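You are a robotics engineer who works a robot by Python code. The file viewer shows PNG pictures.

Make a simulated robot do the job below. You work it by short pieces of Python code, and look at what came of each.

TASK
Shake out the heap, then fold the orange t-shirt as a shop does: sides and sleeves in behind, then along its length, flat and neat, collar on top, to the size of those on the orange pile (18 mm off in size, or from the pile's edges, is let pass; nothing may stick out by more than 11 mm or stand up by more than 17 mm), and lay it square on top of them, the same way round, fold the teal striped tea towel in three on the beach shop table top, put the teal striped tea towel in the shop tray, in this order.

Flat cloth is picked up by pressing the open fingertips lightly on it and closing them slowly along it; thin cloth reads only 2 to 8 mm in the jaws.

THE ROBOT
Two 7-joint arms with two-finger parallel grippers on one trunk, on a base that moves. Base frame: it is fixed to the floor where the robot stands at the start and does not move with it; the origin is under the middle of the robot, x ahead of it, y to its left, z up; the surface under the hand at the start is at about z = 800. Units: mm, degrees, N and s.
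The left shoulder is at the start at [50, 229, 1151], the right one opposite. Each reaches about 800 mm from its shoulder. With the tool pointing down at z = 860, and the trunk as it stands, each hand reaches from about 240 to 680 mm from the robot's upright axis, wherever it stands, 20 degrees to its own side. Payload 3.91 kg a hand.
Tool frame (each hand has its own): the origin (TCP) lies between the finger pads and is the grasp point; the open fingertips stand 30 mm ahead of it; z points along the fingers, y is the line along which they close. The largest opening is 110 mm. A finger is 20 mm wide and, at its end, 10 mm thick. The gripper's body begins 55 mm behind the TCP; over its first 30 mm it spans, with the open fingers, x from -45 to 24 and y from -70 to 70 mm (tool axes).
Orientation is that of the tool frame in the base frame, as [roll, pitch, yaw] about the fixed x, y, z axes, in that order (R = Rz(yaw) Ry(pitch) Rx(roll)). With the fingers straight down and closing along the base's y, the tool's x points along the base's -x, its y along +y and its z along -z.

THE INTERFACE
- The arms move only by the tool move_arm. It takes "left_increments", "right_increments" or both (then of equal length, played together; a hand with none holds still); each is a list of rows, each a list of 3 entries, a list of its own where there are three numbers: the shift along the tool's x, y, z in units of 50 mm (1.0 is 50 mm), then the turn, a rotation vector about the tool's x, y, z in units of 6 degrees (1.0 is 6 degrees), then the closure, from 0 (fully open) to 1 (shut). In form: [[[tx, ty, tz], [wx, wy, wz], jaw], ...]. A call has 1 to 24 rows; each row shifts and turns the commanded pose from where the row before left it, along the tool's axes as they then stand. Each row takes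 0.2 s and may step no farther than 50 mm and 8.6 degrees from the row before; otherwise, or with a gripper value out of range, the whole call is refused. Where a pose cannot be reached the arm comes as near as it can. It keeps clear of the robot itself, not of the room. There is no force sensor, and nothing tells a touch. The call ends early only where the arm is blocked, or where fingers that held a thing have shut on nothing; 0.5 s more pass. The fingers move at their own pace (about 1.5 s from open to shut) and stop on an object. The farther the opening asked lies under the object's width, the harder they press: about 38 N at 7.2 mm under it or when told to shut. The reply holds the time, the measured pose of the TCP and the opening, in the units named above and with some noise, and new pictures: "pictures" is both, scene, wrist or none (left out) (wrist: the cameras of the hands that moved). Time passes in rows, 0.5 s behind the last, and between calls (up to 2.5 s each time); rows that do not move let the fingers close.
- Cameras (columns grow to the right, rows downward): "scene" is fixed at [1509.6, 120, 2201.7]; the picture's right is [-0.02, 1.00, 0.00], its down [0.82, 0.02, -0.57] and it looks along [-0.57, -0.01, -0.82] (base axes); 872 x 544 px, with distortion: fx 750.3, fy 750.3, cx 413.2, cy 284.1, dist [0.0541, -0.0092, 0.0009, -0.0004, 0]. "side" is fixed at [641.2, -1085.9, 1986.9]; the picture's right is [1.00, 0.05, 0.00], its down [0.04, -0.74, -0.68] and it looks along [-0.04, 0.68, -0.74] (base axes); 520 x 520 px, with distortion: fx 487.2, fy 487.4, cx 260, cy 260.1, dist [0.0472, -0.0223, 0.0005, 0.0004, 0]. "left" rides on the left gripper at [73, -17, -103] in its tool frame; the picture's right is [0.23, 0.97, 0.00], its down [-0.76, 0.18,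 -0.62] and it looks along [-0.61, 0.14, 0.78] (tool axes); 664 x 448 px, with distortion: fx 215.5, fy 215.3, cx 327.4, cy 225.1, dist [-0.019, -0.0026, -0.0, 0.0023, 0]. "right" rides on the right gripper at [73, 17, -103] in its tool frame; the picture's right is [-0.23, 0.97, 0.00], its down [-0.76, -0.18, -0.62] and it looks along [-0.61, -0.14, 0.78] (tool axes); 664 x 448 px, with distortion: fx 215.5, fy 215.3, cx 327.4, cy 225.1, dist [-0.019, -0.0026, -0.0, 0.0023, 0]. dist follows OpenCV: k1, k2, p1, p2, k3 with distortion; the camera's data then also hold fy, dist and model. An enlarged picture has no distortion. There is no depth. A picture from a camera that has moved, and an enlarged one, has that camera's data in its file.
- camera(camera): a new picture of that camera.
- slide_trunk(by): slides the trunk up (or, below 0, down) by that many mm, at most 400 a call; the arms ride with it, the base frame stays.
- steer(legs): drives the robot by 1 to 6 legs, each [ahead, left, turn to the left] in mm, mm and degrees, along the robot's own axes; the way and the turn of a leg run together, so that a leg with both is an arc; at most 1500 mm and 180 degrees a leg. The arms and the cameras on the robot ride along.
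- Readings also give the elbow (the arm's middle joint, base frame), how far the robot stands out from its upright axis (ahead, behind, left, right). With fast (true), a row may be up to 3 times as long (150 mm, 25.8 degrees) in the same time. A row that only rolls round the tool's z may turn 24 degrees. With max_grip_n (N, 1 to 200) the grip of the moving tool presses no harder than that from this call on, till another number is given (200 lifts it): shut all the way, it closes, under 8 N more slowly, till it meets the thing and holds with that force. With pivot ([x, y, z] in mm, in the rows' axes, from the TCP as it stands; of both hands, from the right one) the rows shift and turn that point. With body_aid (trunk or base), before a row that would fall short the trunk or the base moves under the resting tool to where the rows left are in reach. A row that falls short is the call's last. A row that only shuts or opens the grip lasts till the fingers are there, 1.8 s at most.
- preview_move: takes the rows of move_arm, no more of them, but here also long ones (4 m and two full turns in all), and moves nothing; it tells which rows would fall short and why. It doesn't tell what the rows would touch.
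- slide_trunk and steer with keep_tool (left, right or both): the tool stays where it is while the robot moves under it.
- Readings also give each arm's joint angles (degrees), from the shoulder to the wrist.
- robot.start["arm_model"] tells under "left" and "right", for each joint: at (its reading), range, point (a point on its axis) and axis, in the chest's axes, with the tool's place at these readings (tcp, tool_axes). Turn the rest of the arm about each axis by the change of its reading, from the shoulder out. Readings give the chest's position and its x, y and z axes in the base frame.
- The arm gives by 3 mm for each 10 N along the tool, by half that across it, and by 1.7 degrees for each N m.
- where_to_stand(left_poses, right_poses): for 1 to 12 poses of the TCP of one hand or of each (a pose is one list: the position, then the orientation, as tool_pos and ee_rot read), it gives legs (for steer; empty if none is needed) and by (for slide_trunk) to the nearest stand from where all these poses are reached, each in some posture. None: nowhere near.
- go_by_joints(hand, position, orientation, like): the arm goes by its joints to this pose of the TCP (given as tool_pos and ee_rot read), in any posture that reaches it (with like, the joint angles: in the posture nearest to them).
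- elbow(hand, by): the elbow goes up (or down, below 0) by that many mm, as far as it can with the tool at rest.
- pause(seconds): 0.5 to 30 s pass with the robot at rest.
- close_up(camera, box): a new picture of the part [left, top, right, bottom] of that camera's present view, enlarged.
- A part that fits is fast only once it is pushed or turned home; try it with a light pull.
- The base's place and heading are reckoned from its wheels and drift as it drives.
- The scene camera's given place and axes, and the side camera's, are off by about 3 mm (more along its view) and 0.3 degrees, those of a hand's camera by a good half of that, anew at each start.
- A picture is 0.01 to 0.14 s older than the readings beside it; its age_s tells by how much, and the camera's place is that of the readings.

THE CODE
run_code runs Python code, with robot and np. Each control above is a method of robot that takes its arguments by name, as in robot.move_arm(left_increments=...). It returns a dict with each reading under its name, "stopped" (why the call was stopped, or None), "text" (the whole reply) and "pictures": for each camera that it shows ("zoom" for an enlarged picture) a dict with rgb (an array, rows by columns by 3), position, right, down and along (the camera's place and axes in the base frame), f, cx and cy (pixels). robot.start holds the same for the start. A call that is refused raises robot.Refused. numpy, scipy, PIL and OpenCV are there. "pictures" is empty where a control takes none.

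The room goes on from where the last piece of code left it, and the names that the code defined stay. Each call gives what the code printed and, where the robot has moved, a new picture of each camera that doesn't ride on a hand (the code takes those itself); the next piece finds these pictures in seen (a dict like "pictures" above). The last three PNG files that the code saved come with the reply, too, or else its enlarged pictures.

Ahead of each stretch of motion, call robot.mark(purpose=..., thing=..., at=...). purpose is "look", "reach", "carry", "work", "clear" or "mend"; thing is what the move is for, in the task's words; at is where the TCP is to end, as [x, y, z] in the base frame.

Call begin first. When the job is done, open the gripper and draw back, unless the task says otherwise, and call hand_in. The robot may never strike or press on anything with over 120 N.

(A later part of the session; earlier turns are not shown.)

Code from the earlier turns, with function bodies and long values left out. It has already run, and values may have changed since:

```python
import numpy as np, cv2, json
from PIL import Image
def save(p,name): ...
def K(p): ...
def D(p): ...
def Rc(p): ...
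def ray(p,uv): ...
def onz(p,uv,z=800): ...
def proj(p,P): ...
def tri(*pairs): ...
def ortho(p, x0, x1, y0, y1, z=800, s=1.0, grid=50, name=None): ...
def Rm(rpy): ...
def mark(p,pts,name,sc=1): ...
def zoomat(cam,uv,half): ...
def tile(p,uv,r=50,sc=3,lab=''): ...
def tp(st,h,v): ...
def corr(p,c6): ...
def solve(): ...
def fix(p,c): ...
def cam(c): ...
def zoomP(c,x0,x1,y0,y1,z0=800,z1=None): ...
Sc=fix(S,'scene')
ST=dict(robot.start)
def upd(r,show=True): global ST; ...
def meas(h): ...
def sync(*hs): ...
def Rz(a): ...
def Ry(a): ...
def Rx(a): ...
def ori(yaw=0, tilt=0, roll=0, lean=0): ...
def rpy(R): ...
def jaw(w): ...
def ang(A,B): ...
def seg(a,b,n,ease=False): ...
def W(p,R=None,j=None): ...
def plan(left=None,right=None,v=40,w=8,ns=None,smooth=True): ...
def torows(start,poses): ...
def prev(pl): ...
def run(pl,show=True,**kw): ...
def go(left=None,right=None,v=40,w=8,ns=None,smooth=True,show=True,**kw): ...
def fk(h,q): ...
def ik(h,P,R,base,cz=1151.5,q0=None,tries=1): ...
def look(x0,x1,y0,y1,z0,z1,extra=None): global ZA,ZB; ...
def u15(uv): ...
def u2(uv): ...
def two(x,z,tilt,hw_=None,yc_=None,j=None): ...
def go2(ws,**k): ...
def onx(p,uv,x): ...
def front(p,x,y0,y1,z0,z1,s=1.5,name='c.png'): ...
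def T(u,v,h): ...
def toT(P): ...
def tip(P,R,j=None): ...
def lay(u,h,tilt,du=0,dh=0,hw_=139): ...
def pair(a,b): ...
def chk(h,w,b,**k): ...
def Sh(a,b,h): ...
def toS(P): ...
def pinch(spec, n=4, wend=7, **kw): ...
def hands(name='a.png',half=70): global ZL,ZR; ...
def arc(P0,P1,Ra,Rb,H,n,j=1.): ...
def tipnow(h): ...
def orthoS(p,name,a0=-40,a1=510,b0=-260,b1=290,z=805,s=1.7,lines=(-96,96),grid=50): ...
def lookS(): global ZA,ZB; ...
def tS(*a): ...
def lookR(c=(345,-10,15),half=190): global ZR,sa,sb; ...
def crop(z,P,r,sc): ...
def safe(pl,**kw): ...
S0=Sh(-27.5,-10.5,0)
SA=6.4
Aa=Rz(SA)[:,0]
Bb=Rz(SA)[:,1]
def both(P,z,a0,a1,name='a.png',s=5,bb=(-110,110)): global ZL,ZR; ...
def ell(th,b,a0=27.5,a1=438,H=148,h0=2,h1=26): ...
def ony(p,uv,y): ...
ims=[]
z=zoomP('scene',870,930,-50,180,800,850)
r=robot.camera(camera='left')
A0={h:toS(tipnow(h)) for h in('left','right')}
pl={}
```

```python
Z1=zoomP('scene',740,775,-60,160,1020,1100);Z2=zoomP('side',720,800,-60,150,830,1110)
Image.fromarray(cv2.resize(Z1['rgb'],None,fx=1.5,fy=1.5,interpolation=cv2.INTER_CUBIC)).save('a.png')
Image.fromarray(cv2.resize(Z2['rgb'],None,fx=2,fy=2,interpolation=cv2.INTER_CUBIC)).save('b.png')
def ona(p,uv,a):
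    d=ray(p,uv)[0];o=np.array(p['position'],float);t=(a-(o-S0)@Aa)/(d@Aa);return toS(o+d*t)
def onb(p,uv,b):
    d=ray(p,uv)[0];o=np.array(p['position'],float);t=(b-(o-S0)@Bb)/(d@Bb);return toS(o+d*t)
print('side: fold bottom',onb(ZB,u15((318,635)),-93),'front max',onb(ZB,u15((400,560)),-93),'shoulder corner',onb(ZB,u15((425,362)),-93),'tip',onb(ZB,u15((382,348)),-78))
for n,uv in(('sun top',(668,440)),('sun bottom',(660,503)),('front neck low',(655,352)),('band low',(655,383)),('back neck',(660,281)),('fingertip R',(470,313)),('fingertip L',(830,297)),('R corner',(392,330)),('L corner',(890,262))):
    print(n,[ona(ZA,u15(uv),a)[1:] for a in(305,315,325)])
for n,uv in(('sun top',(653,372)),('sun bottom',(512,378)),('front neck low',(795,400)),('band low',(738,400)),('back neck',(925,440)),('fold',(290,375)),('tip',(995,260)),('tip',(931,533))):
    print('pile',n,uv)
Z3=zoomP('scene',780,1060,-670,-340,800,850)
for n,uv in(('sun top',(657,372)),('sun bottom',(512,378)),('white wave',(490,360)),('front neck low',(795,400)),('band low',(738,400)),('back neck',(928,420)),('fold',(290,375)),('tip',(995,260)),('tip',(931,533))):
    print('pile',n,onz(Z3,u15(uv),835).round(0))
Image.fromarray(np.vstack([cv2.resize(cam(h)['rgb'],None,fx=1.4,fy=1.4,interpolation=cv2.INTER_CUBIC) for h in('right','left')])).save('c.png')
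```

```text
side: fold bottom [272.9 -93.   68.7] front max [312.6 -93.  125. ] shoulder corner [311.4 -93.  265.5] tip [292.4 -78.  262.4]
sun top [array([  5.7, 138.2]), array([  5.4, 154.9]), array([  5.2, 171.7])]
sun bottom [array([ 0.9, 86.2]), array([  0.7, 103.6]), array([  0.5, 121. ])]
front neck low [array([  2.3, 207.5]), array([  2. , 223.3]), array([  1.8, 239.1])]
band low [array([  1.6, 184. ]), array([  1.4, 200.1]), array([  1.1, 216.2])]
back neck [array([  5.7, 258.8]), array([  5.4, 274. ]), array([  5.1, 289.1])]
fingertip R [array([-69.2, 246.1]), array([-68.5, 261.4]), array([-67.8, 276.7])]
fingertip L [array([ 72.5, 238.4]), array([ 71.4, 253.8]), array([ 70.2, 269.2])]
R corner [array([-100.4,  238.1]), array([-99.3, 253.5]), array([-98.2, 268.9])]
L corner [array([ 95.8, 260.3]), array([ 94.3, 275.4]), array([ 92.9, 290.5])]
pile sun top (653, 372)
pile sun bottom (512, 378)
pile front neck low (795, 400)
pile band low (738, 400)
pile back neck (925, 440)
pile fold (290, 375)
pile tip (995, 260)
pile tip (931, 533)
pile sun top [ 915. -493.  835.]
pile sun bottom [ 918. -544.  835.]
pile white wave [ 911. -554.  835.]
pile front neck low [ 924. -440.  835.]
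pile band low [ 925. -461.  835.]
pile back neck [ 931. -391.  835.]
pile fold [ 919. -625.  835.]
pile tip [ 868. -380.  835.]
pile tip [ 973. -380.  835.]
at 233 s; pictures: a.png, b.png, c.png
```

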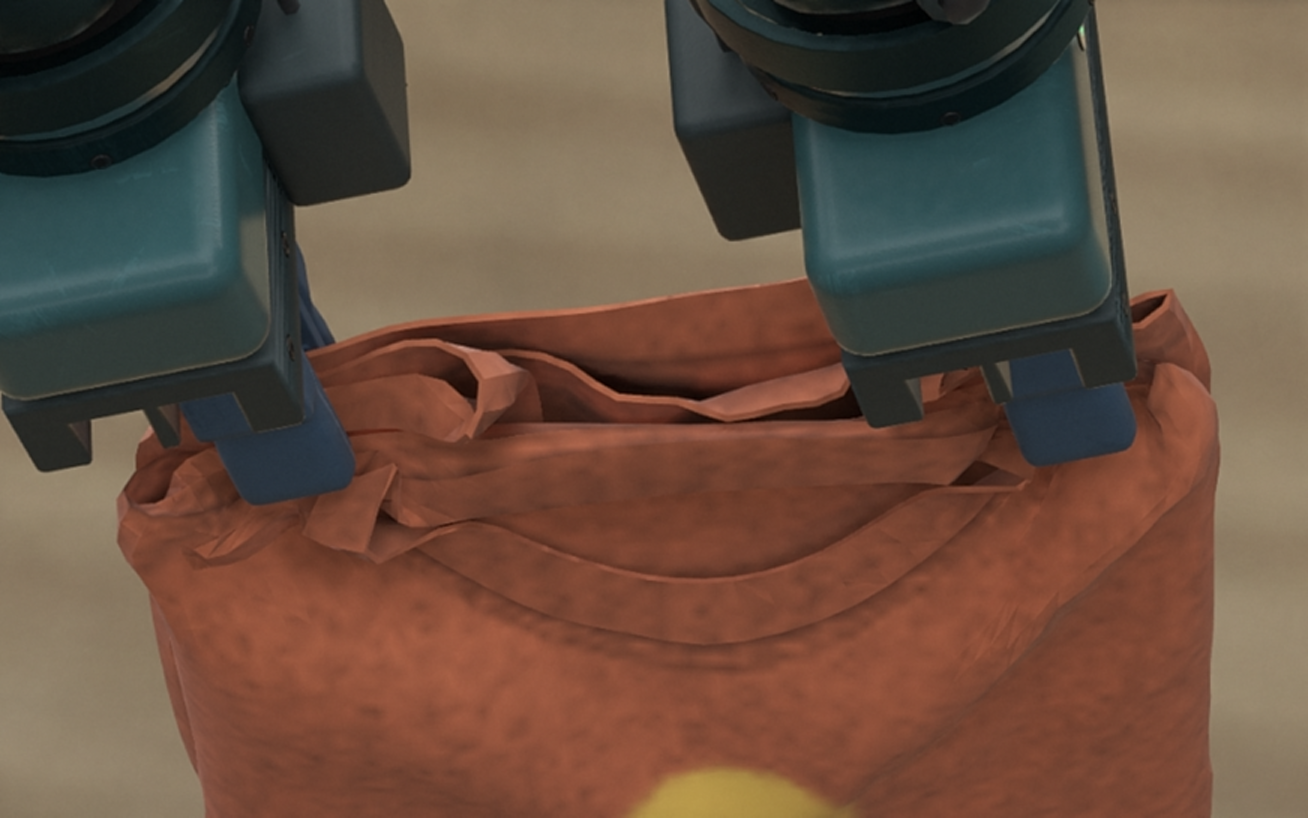

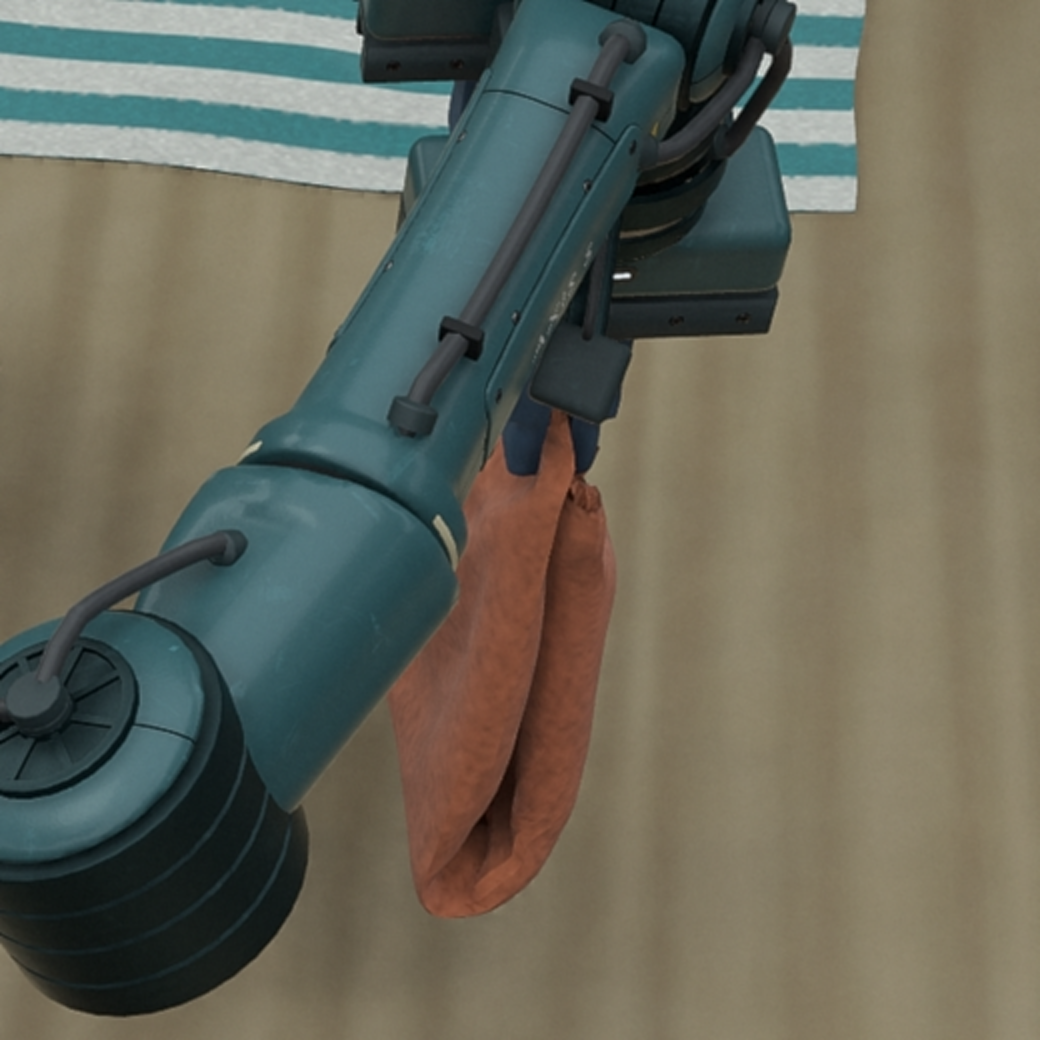

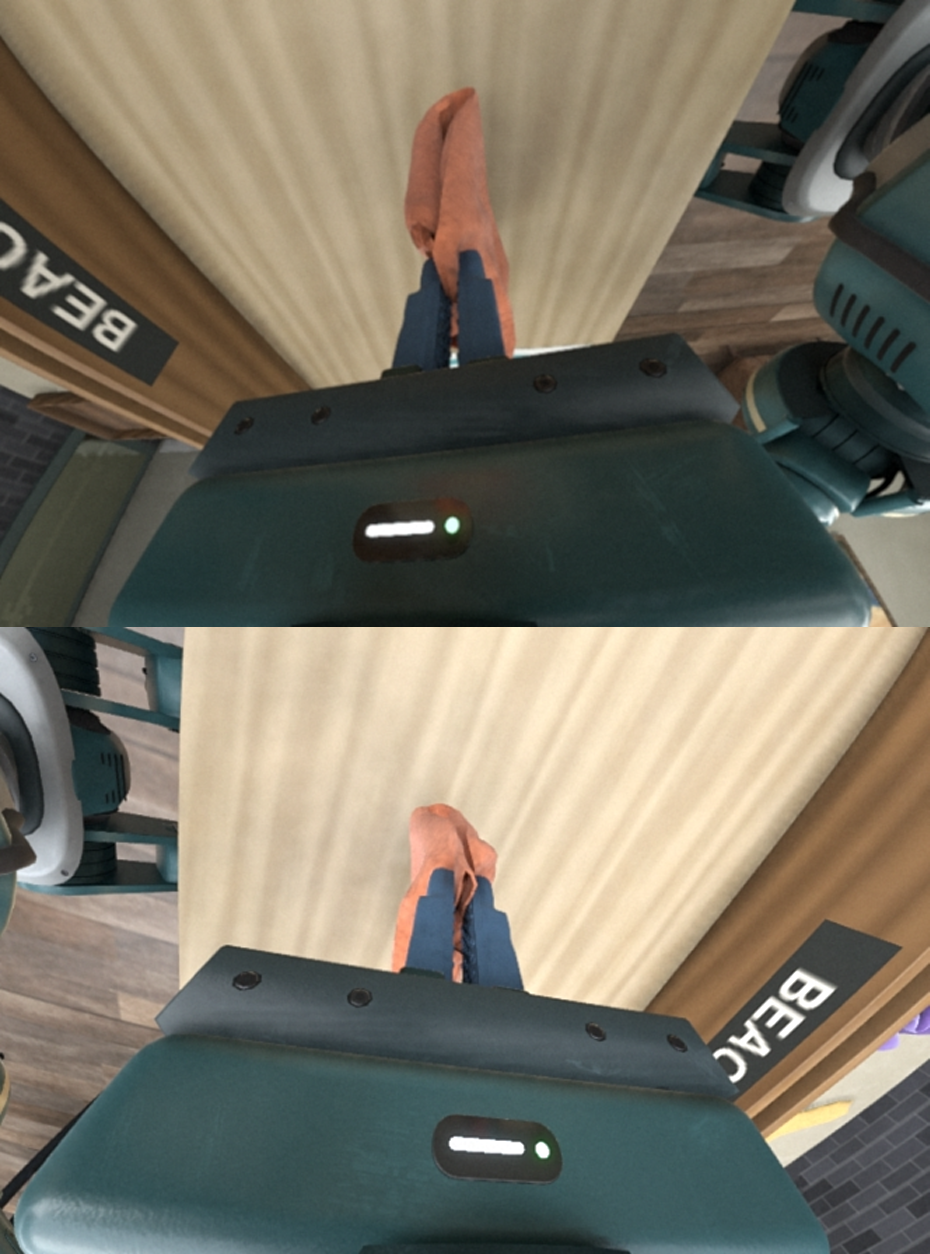

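```python
S0_old,SA_old=S0.copy(),SA
S0=np.array([431.4,35,800.]);SA=-2.6;Aa=Rz(SA)@np.array([1.,0,0]);Bb=Rz(SA)@np.array([0,1.,0])
print([toS(tipnow(h)) for h in('left','right')])
def HL(t,sl=12):return ori(SA,t,-90,sl)
def HR(t,sl=12):return ori(SA,t,90,sl)
for bx in(-90,-130):
  b=(bx,58,-2.6)
  for cz in(1083,1150):
    q={h:ST[h+'_joint angles'] for h in('left','right')}
    print('base',b,cz)
    for a,hh,t in((100,262,45),(205,230,70),(200,190,75),(120,140,78),(40,70,80),(-10,15,80),(-60,0,88),(-90,-10,88)):
        o=[]
        for h,bb,F in(('left',70.5,HL),('right',-70.5,HR)):
            w=tip(Sh(a,bb,hh),F(t));e,qq,el=ik(h,w[0],w[1],b,cz=cz,q0=q[h]);q[h]=qq;o.append((e,qq))
        print(a,hh,t,o)
```

```text
[array([311.7, 102.2, 262. ]), array([333.8, -37. , 262. ])]
base (-90, 58, -2.6) 1083
100 262 45 [(0.0, [114, 15, -99, 83, 67, -85, -18]), (0.0, [102, 30, -82, 92, 67, -71, -30])]
205 230 70 [(0.0, [85, 11, -78, 72, 15, -77, -19]), (0.0, [78, 24, -68, 81, 26, -53, -34])]
200 190 75 [(0.0, [73, 11, -70, 75, -2, -75, -18]), (0.0, [67, 23, -62, 84, 11, -49, -32])]
120 140 78 [(0.0, [53, 13, -61, 95, -22, -83, -22]), (0.0, [50, 28, -58, 103, -5, -55, -27])]
40 70 80 [(0.0, [30, 12, -57, 105, -42, -80, -24]), (0.0, [31, 30, -56, 114, -24, -55, -22])]
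-10 15 80 [(0.0, [13, 9, -52, 107, -57, -72, -23]), (0.0, [15, 29, -53, 116, -38, -50, -20])]
-60 0 88 [(0.0, [3, 11, -54, 107, -75, -69, -12]), (0.0, [5, 30, -54, 116, -63, -47, -6])]
-90 -10 88 [(0.0, [-2, 12, -55, 109, -80, -69, -10]), (0.0, [1, 31, -57, 118, -69, -49, -3])]
base (-90, 58, -2.6) 1150
100 262 45 [(0.0, [106, 16, -99, 87, 59, -84, -12]), (0.0, [92, 31, -81, 96, 58, -69, -27])]
205 230 70 [(0.0, [75, 11, -75, 71, 5, -74, -17]), (0.0, [73, 25, -73, 81, 18, -48, -26])]
200 190 75 [(0.0, [64, 10, -68, 72, -12, -71, -16]), (0.0, [59, 22, -62, 81, 2, -44, -28])]
120 140 78 [(0.0, [46, 12, -62, 89, -29, -76, -17]), (0.0, [43, 27, -59, 98, -15, -48, -21])]
40 70 80 [(0.0, [26, 13, -59, 96, -48, -74, -14]), (0.0, [26, 29, -58, 105, -36, -48, -12])]
-10 15 80 [(0.0, [12, 11, -55, 96, -62, -69, -10]), (0.0, [14, 28, -57, 105, -51, -45, -5])]
-60 0 88 [(0.0, [3, 11, -57, 94, -80, -68, 2]), (0.0, [6, 29, -60, 103, -76, -47, 11])]
-90 -10 88 [(0.0, [-1, 12, -57, 95, -84, -69, 4]), (0.0, [3, 30, -62, 104, -80, -50, 13])]
base (-130, 58, -2.6) 1083
100 262 45 [(0.0, [109, 12, -95, 71, 63, -84, -25]), (0.0, [99, 25, -80, 80, 66, -69, -37])]
205 230 70 [(0.0, [85, 6, -76, 58, 14, -68, -23]), (0.0, [80, 19, -69, 68, 29, -46, -38])]
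200 190 75 [(0.0, [77, 7, -73, 62, 0, -67, -17]), (0.0, [71, 19, -64, 72, 14, -42, -33])]
120 140 78 [(0.0, [57, 12, -63, 85, -19, -77, -20]), (0.0, [55, 26, -60, 93, -3, -50, -26])]
40 70 80 [(0.0, [38, 13, -59, 97, -37, -78, -19]), (0.0, [35, 27, -55, 106, -22, -50, -23])]
-10 15 80 [(0.0, [22, 11, -55, 100, -50, -73, -19]), (0.0, [22, 27, -54, 109, -35, -48, -19])]
-60 0 88 [(0.0, [10, 11, -54, 102, -70, -68, -11]), (0.0, [11, 28, -54, 110, -59, -45, -6])]
-90 -10 88 [(0.0, [4, 11, -54, 104, -75, -68, -9]), (0.0, [6, 29, -55, 113, -64, -46, -4])]
base (-130, 58, -2.6) 1150
100 262 45 [(0.0, [101, 14, -95, 76, 55, -82, -20]), (0.0, [90, 27, -78, 85, 58, -67, -34])]
205 230 70 [(0.0, [77, 6, -74, 57, 5, -65, -19]), (0.0, [72, 18, -66, 67, 20, -42, -36])]
200 190 75 [(0.0, [69, 6, -73, 58, -8, -63, -13]), (0.0, [64, 18, -64, 68, 4, -37, -28])]
120 140 78 [(0.0, [52, 11, -65, 79, -26, -71, -13]), (0.0, [48, 24, -60, 88, -13, -43, -21])]
40 70 80 [(0.0, [34, 13, -63, 89, -43, -73, -10]), (0.0, [32, 27, -59, 97, -34, -44, -11])]
-10 15 80 [(0.0, [21, 12, -59, 89, -55, -70, -6]), (0.0, [20, 26, -58, 98, -48, -43, -4])]
-60 0 88 [(0.0, [10, 11, -57, 89, -75, -67, 3]), (0.0, [12, 27, -59, 98, -73, -45, 11])]
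-90 -10 88 [(0.0, [5, 11, -57, 91, -80, -68, 5]), (0.0, [8, 28, -61, 100, -77, -47, 13])]
at 233 s; pictures: none, as the robot has not moved
```

```python
print('suitcase',onz(Sc,(219,104),0),onz(Sc,(285,90),0))
robot.mark(purpose="mend",thing="orange t-shirt (lay it print-up at the table edge to even its halves)",at=(Sh(-10,70,15)-[30,0,0]).round().tolist())
Bp=np.array([311.4,37.6,0]);Bq=Rz(0.5)
def rb(x,y,z):return Bp+Bq@np.array([x,y,z])
pl=plan(left=[tip(rb(615,70.5,1072),ori(0.5,50,-90,12))],right=[tip(rb(615,-70.5,1072),ori(0.5,50,90,12))],v=20,w=5)
safe(pl)
r=robot.steer(legs=[[-406,11,-3.1]]);upd(r);sync()
print([toS(tipnow(h)) for h in('left','right')])
pl=plan(left=[tip(Sh(200,70.5,232),HL(72))],right=[tip(Sh(200,-70.5,232),HR(72))],v=16,w=4)
safe(pl)
look(540,720,-80,140,800,1060)
```

```text
suitcase [-900.45810345 -742.30757508    0.        ] [-995.90461422 -475.37001906    0.        ]
11 rows: every row is in reach
t 235.8 stopped: None base [311.4, 37.6, 0.5] chest z 1084.2
  left [902.9, 106.1, 1090.0] [129.3, -7.8, 99.7] w 6.5 q [125, 13, -114, 88, 73, -75, -8] elb [612, 323, 1253]
  right [904.4, -34.1, 1090.2] [-129.6, 7.5, -80.2] w 5.8 q [108, 32, -91, 96, 66, -65, -24] elb [621, -337, 1168]
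  err {'left': ([-0.4, -0.9, -0.9], np.float64(0.2)), 'right': ([-0.2, -0.1, -0.7], np.float64(0.3))}
t 238.7 stopped: None base [-112.1, 57.4, -2.9] chest z 1084.5
  left [487.6, 95.1, 1090.8] [129.3, -7.8, 96.6] w 6.5 q [125, 14, -114, 88, 73, -75, -9] elb [209, 327, 1254]
  right [480.9, -45.5, 1090.5] [-129.4, 7.6, -83.2] w 5.8 q [108, 32, -91, 96, 65, -65, -24] elb [182, -333, 1168]
[array([ 75.9,  68.8, 272. ]), array([ 75.6, -71.9, 271.6])]
9 rows: every row is in reach
t 241.2 stopped: None base [-112.5, 57.4, -2.9] chest z 1084.8
  left [606.0, 91.8, 1040.6] [107.9, -3.6, 98.8] w 6.1 q [111, 5, -123, 68, 43, -60, 8] elb [245, 283, 1184]
  right [599.2, -48.7, 1041.3] [-107.5, 3.8, -81.2] w 5.8 q [94, 25, -93, 78, 29, -43, -14] elb [213, -297, 1102]
  err {'left': ([-0.2, 0.4, -0.5], np.float64(0.3)), 'right': ([-0.6, 0.8, 0.2], np.float64(0.2))}
at 242 s; pictures: scene, side, a.png, b.png
```

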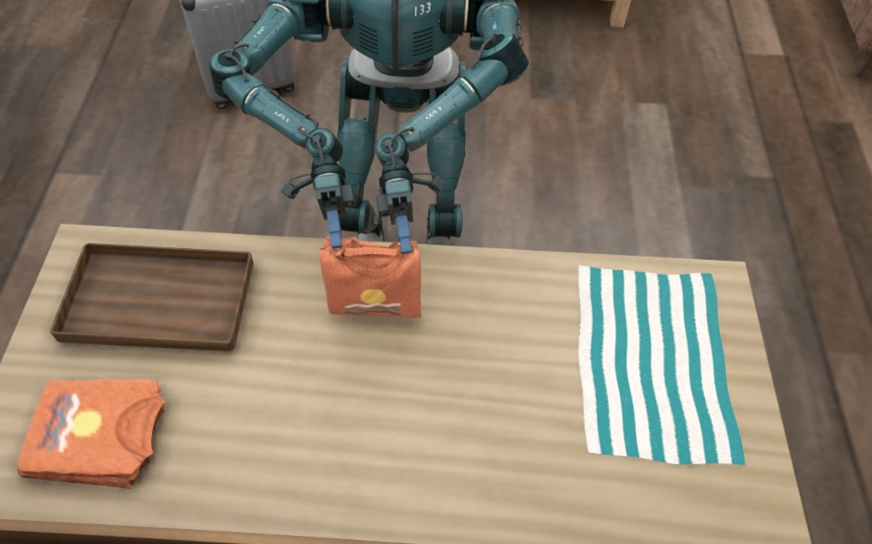

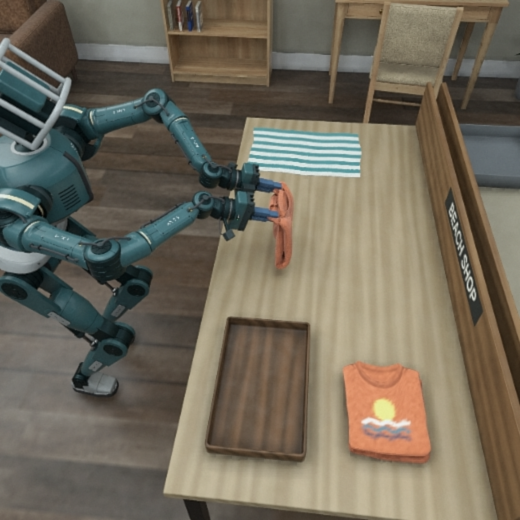

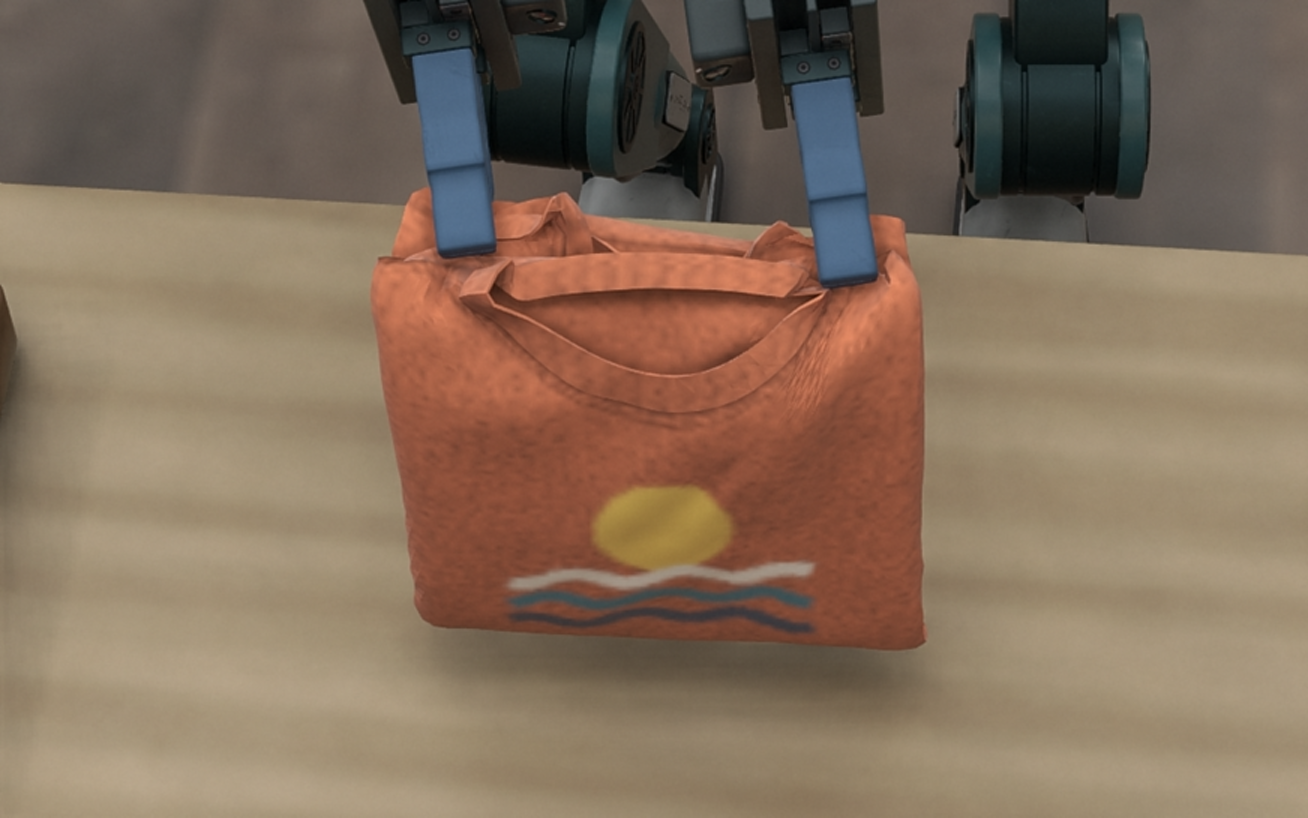

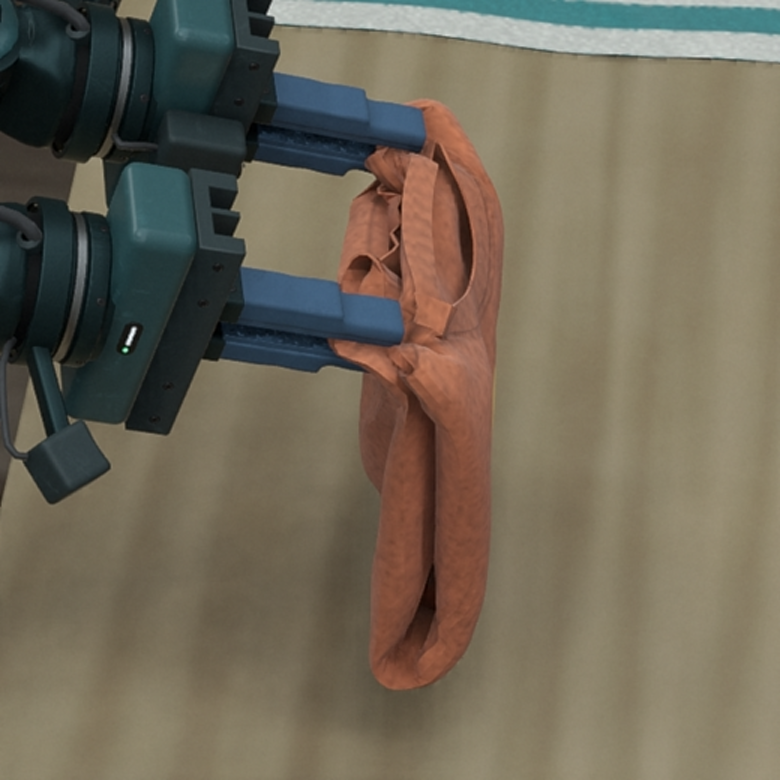

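```python
print('fold bottom',onb(ZB,u15((400,690)),-95),'hem corner',onb(ZB,u15((330,342)),-82),'tip',onb(ZB,u15((403,340)),-80))
path=((212,215,73),(208,198,74),(192,184,75),(170,168,76),(145,150,77),(118,128,78),(90,104,79),(63,80,80),(38,57,81),(17,37,82),(2,22,83),(-7,14,84))
pl={h:[tip(Sh(a,b,hh),F(t),1.) for a,hh,t in path] for h,b,F in(('left',70.5,HL),('right',-70.5,HR))}
safe(pl)
look(380,680,-90,150,800,850)
hands('c.png',100)
```

```text
fold bottom [210.8 -95.   37.4] hem corner [175. -82. 240.] tip [205.7 -80.  242.1]
12 rows: every row is in reach
t 247.9 stopped: None base [-112.5, 57.4, -2.9] chest z 1084.7
  left [398.4, 100.6, 817.2] [95.7, -1.2, 99.1] w 6.5 q [81, 8, -130, 101, 0, -106, 41] elb [256, 299, 1025]
  right [393.0, -39.6, 817.3] [-96.0, 1.5, -80.5] w 5.8 q [58, 35, -102, 109, -37, -69, 18] elb [141, -346, 939]
  err {'left': ([0.2, -0.2, 0.1], np.float64(0.3)), 'right': ([1.2, 0.4, 0.2], np.float64(0.3))}
at 250 s; pictures: scene, side, a.png, b.png, c.png
```

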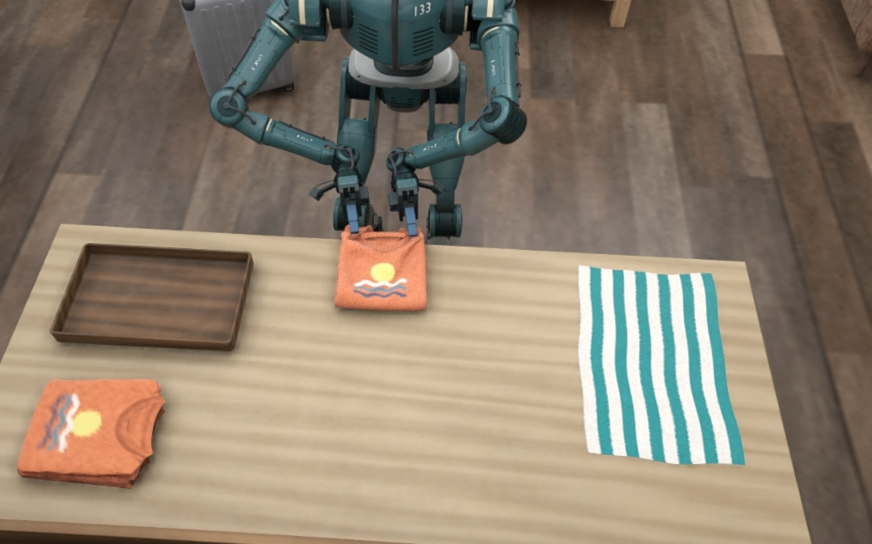

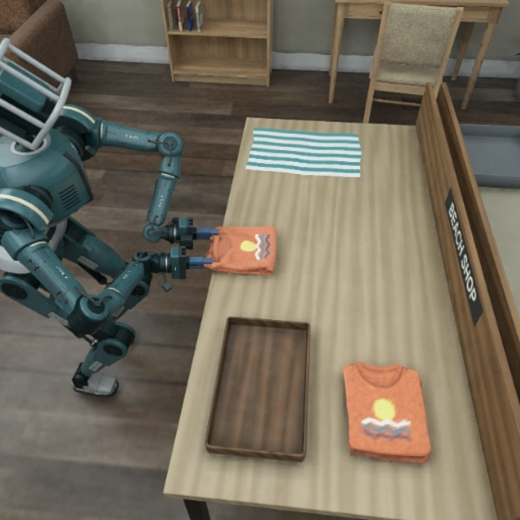

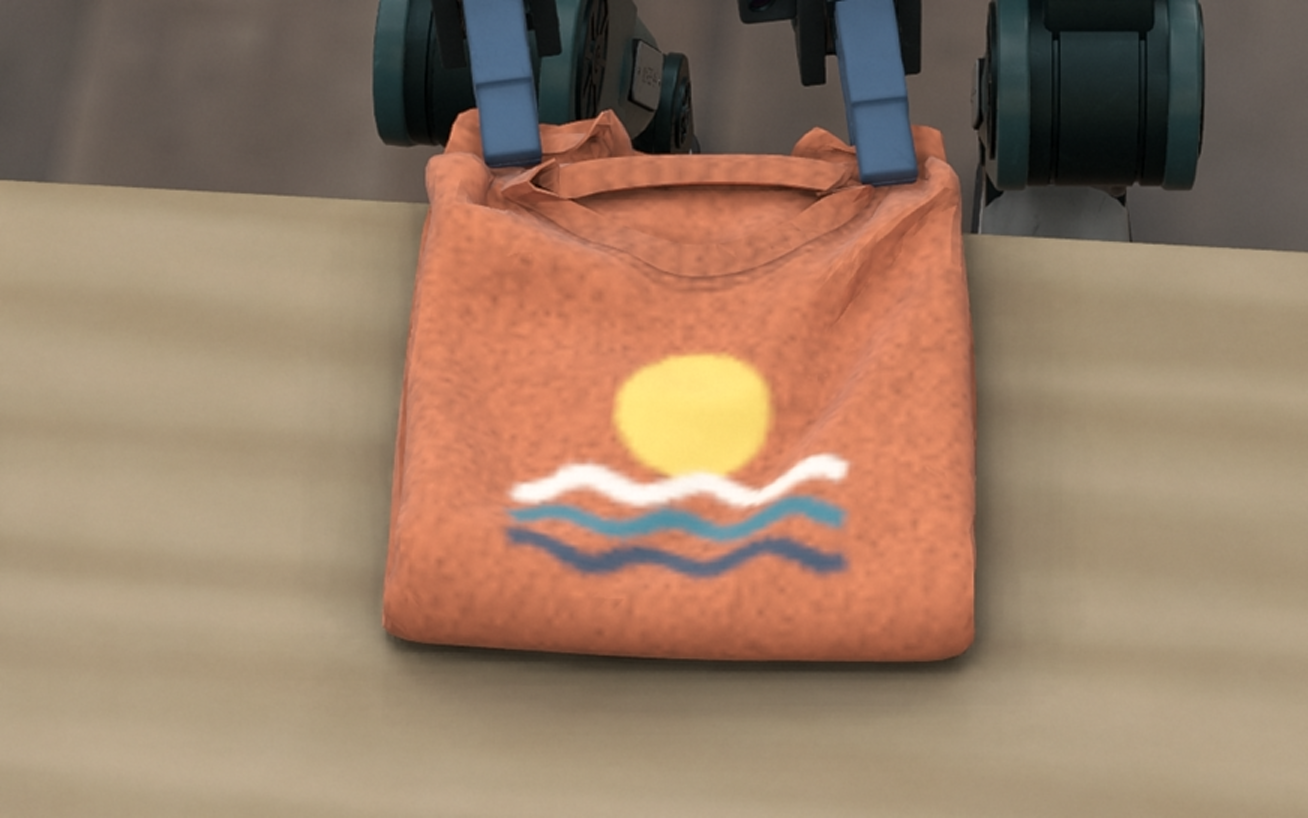

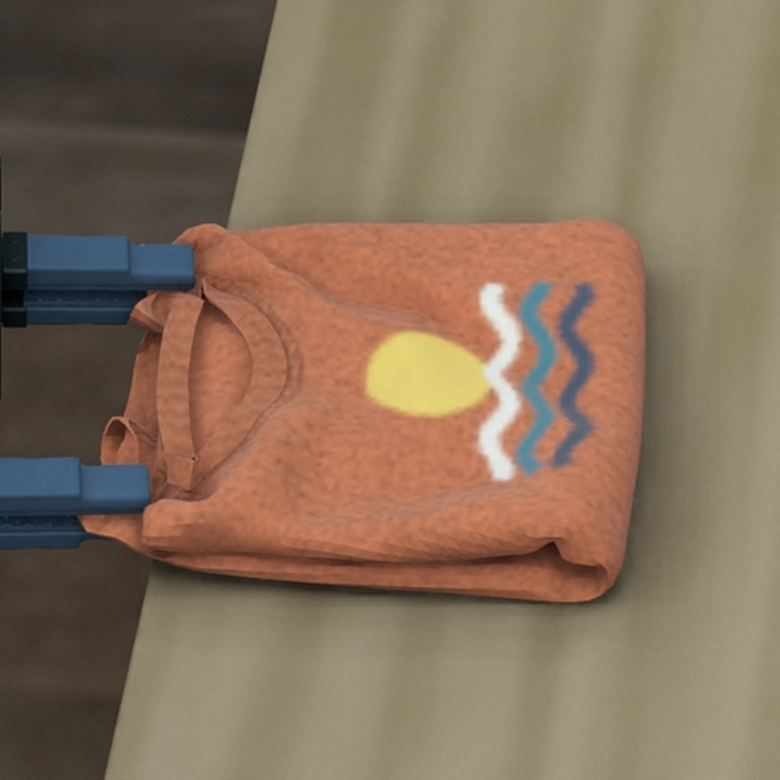

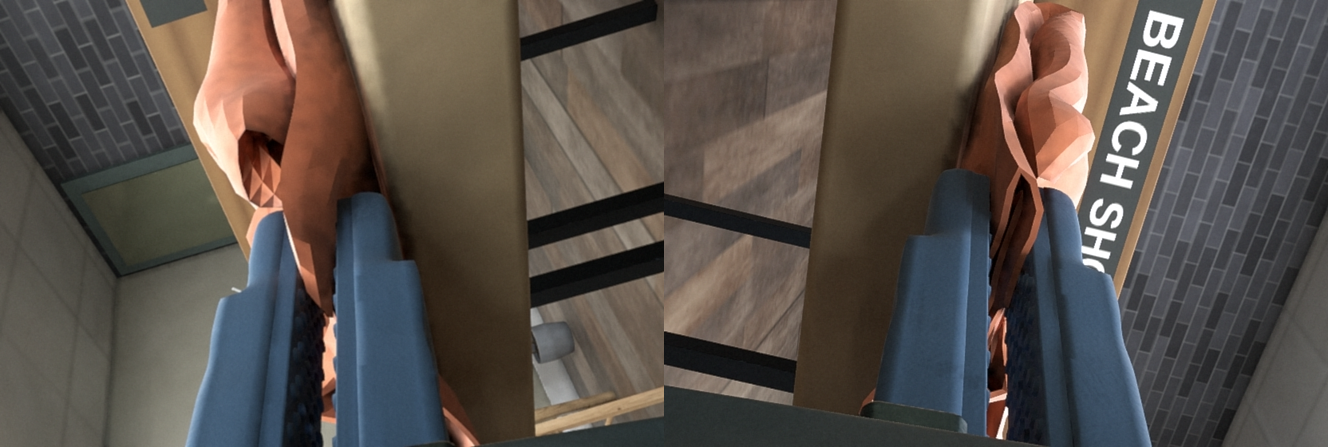

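```python
def t2(A,B):X,e=tri((ZA,u15(A)),(ZB,u15(B)));return toS(X),e
print('sun top',t2((697,353),(366,377)),'sun bottom',t2((700,474),(486,376)),'neck low',t2((705,250),(252,368)))
print('fold',toS(onz(ZB,u15((641,400)),815)),toS(onz(ZA,u15((690,660)),808)))
robot.mark(purpose="clear",thing="orange t-shirt (let go at the table edge)",at=(Sh(-62,68,14)-[30,0,0]).round().tolist())
pl={h:[tip(Sh(a,s*b,hh),F(t),jaw(w)) for a,b,hh,t,w in((-7,70.5,15,84,16),(-7,70.5,16,84,28),(-8,70.5,16,84,38),(-14,70.5,15,85,42),(-30,70,14,86,42),(-48,69,14,87,42),(-60,68,14,88,42))] for h,s,F in(('left',1,HL),('right',-1,HR))}
safe(pl)
look(380,680,-90,150,800,850)
hands('c.png',100)
```

```text
sun top (array([78.5,  4.3, 23.6]), [0.2, 0.2]) sun bottom (array([129.9,   9.9,  23.5]), [0.1, 0.1]) neck low (array([30.5,  3.6, 23. ]), [1.6, 1.6])
fold [196.9  10.3  15. ] [196.3  12.    8. ]
7 rows: every row is in reach
t 252.2 stopped: None base [-112.5, 57.4, -2.9] chest z 1083.7
  left [345.1, 100.2, 815.5] [92.1, -0.4, 99.4] w 42.2 q [59, 18, -111, 106, -30, -111, 19] elb [209, 348, 922]
  right [340.0, -35.2, 814.8] [-92.1, 0.4, -80.5] w 42.2 q [52, 36, -104, 115, -46, -78, 17] elb [125, -349, 920]
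  err {'left': ([0.1, -0.6, 0.5], np.float64(0.1)), 'right': ([1.2, -0.1, -0.2], np.float64(0.2))}
at 252 s; pictures: scene, side, a.png, b.png, c.png
```

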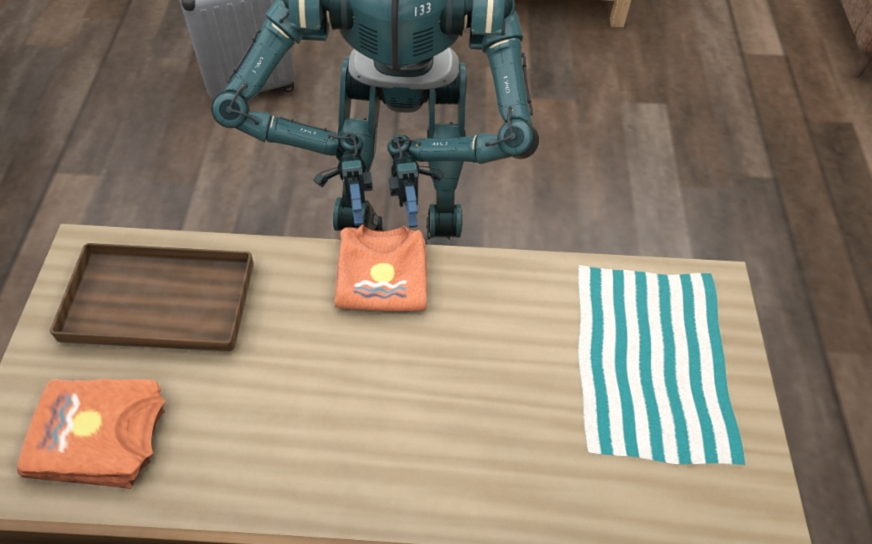

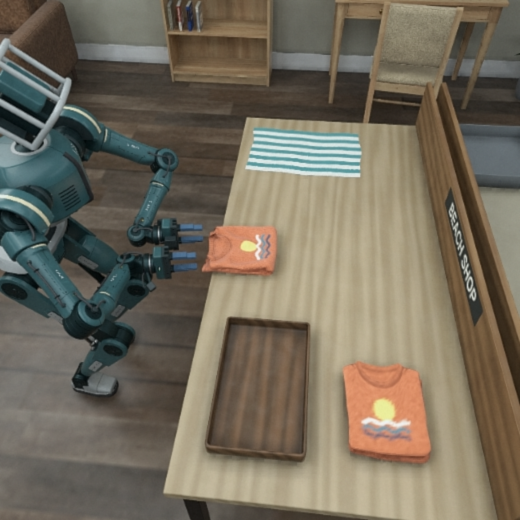

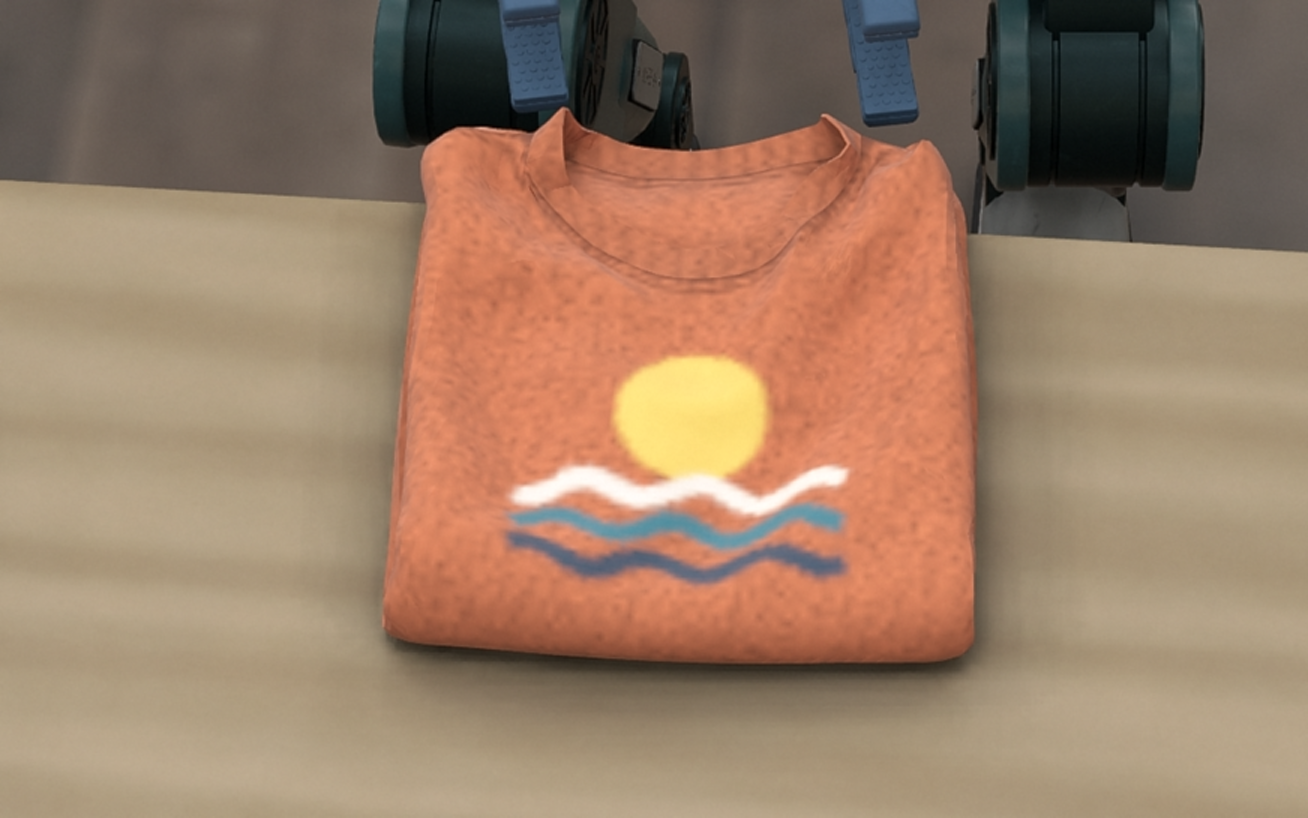

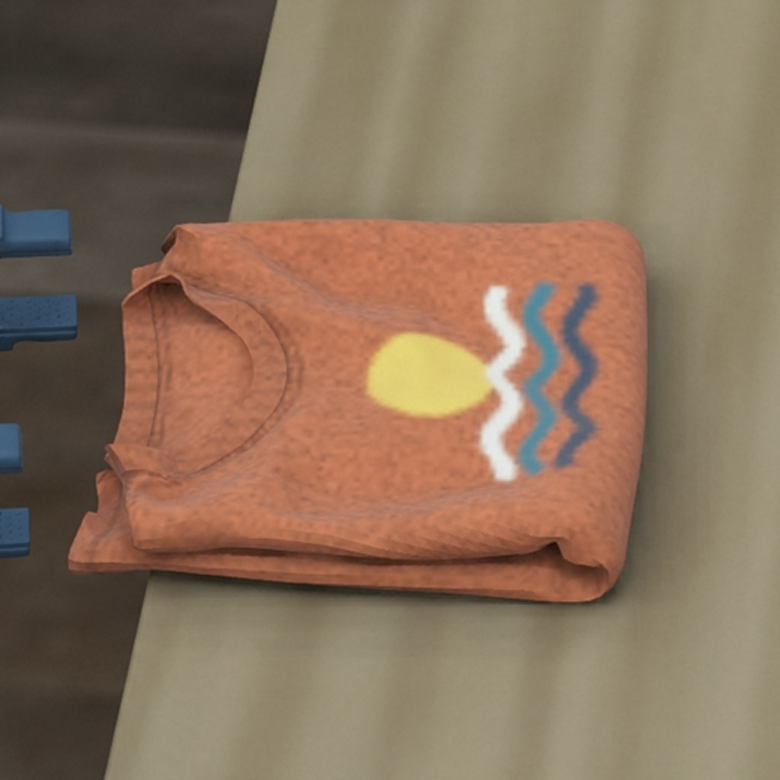

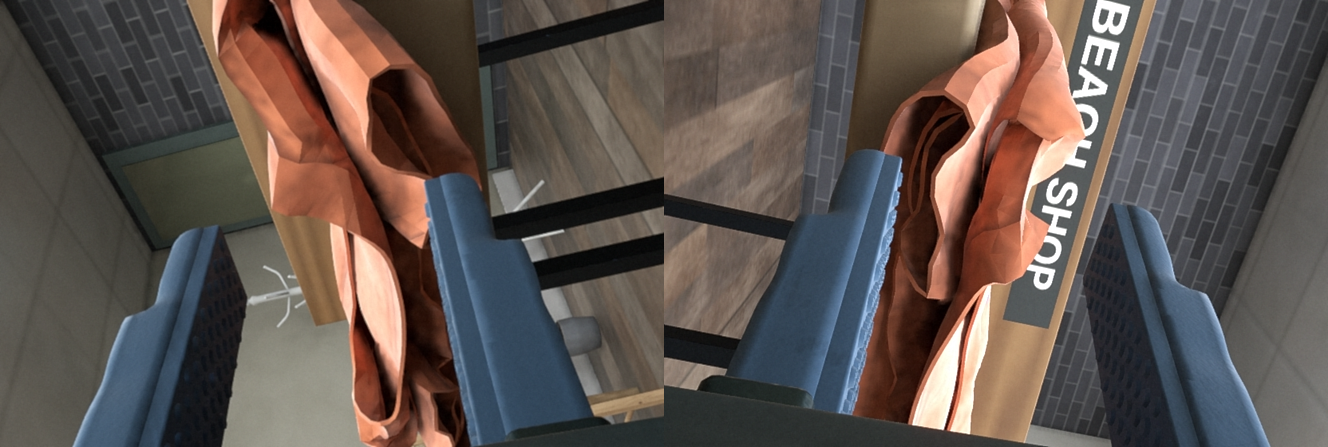

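```python
ZH={};ims=[]
for h,s in(('right',-1),('left',1)):
    p=cam(h);z=zoomat(h,proj(p,Sh(-25,s*62,12))[0],75);ZH[h]=z;ims.append(cv2.resize(z['rgb'],None,fx=1.5,fy=1.5,interpolation=cv2.INTER_CUBIC))
Image.fromarray(np.vstack(ims)).save('a.png')
Z1=zoomP('scene',370,450,-80,150,790,840);Z2=zoomP('side',370,460,-75,145,785,840)
Image.fromarray(cv2.resize(Z1['rgb'],None,fx=1.5,fy=1.5,interpolation=cv2.INTER_CUBIC)).save('b.png')
Image.fromarray(cv2.resize(Z2['rgb'],None,fx=2,fy=2,interpolation=cv2.INTER_CUBIC)).save('c.png')
print([toS(ZH[h]['position']) for h in ZH])
```

```text
[array([-175.2, -166.5,    0.7]), array([-207.6,  111.3,    2.3])]
at 252 s; pictures: a.png, b.png, c.png
```

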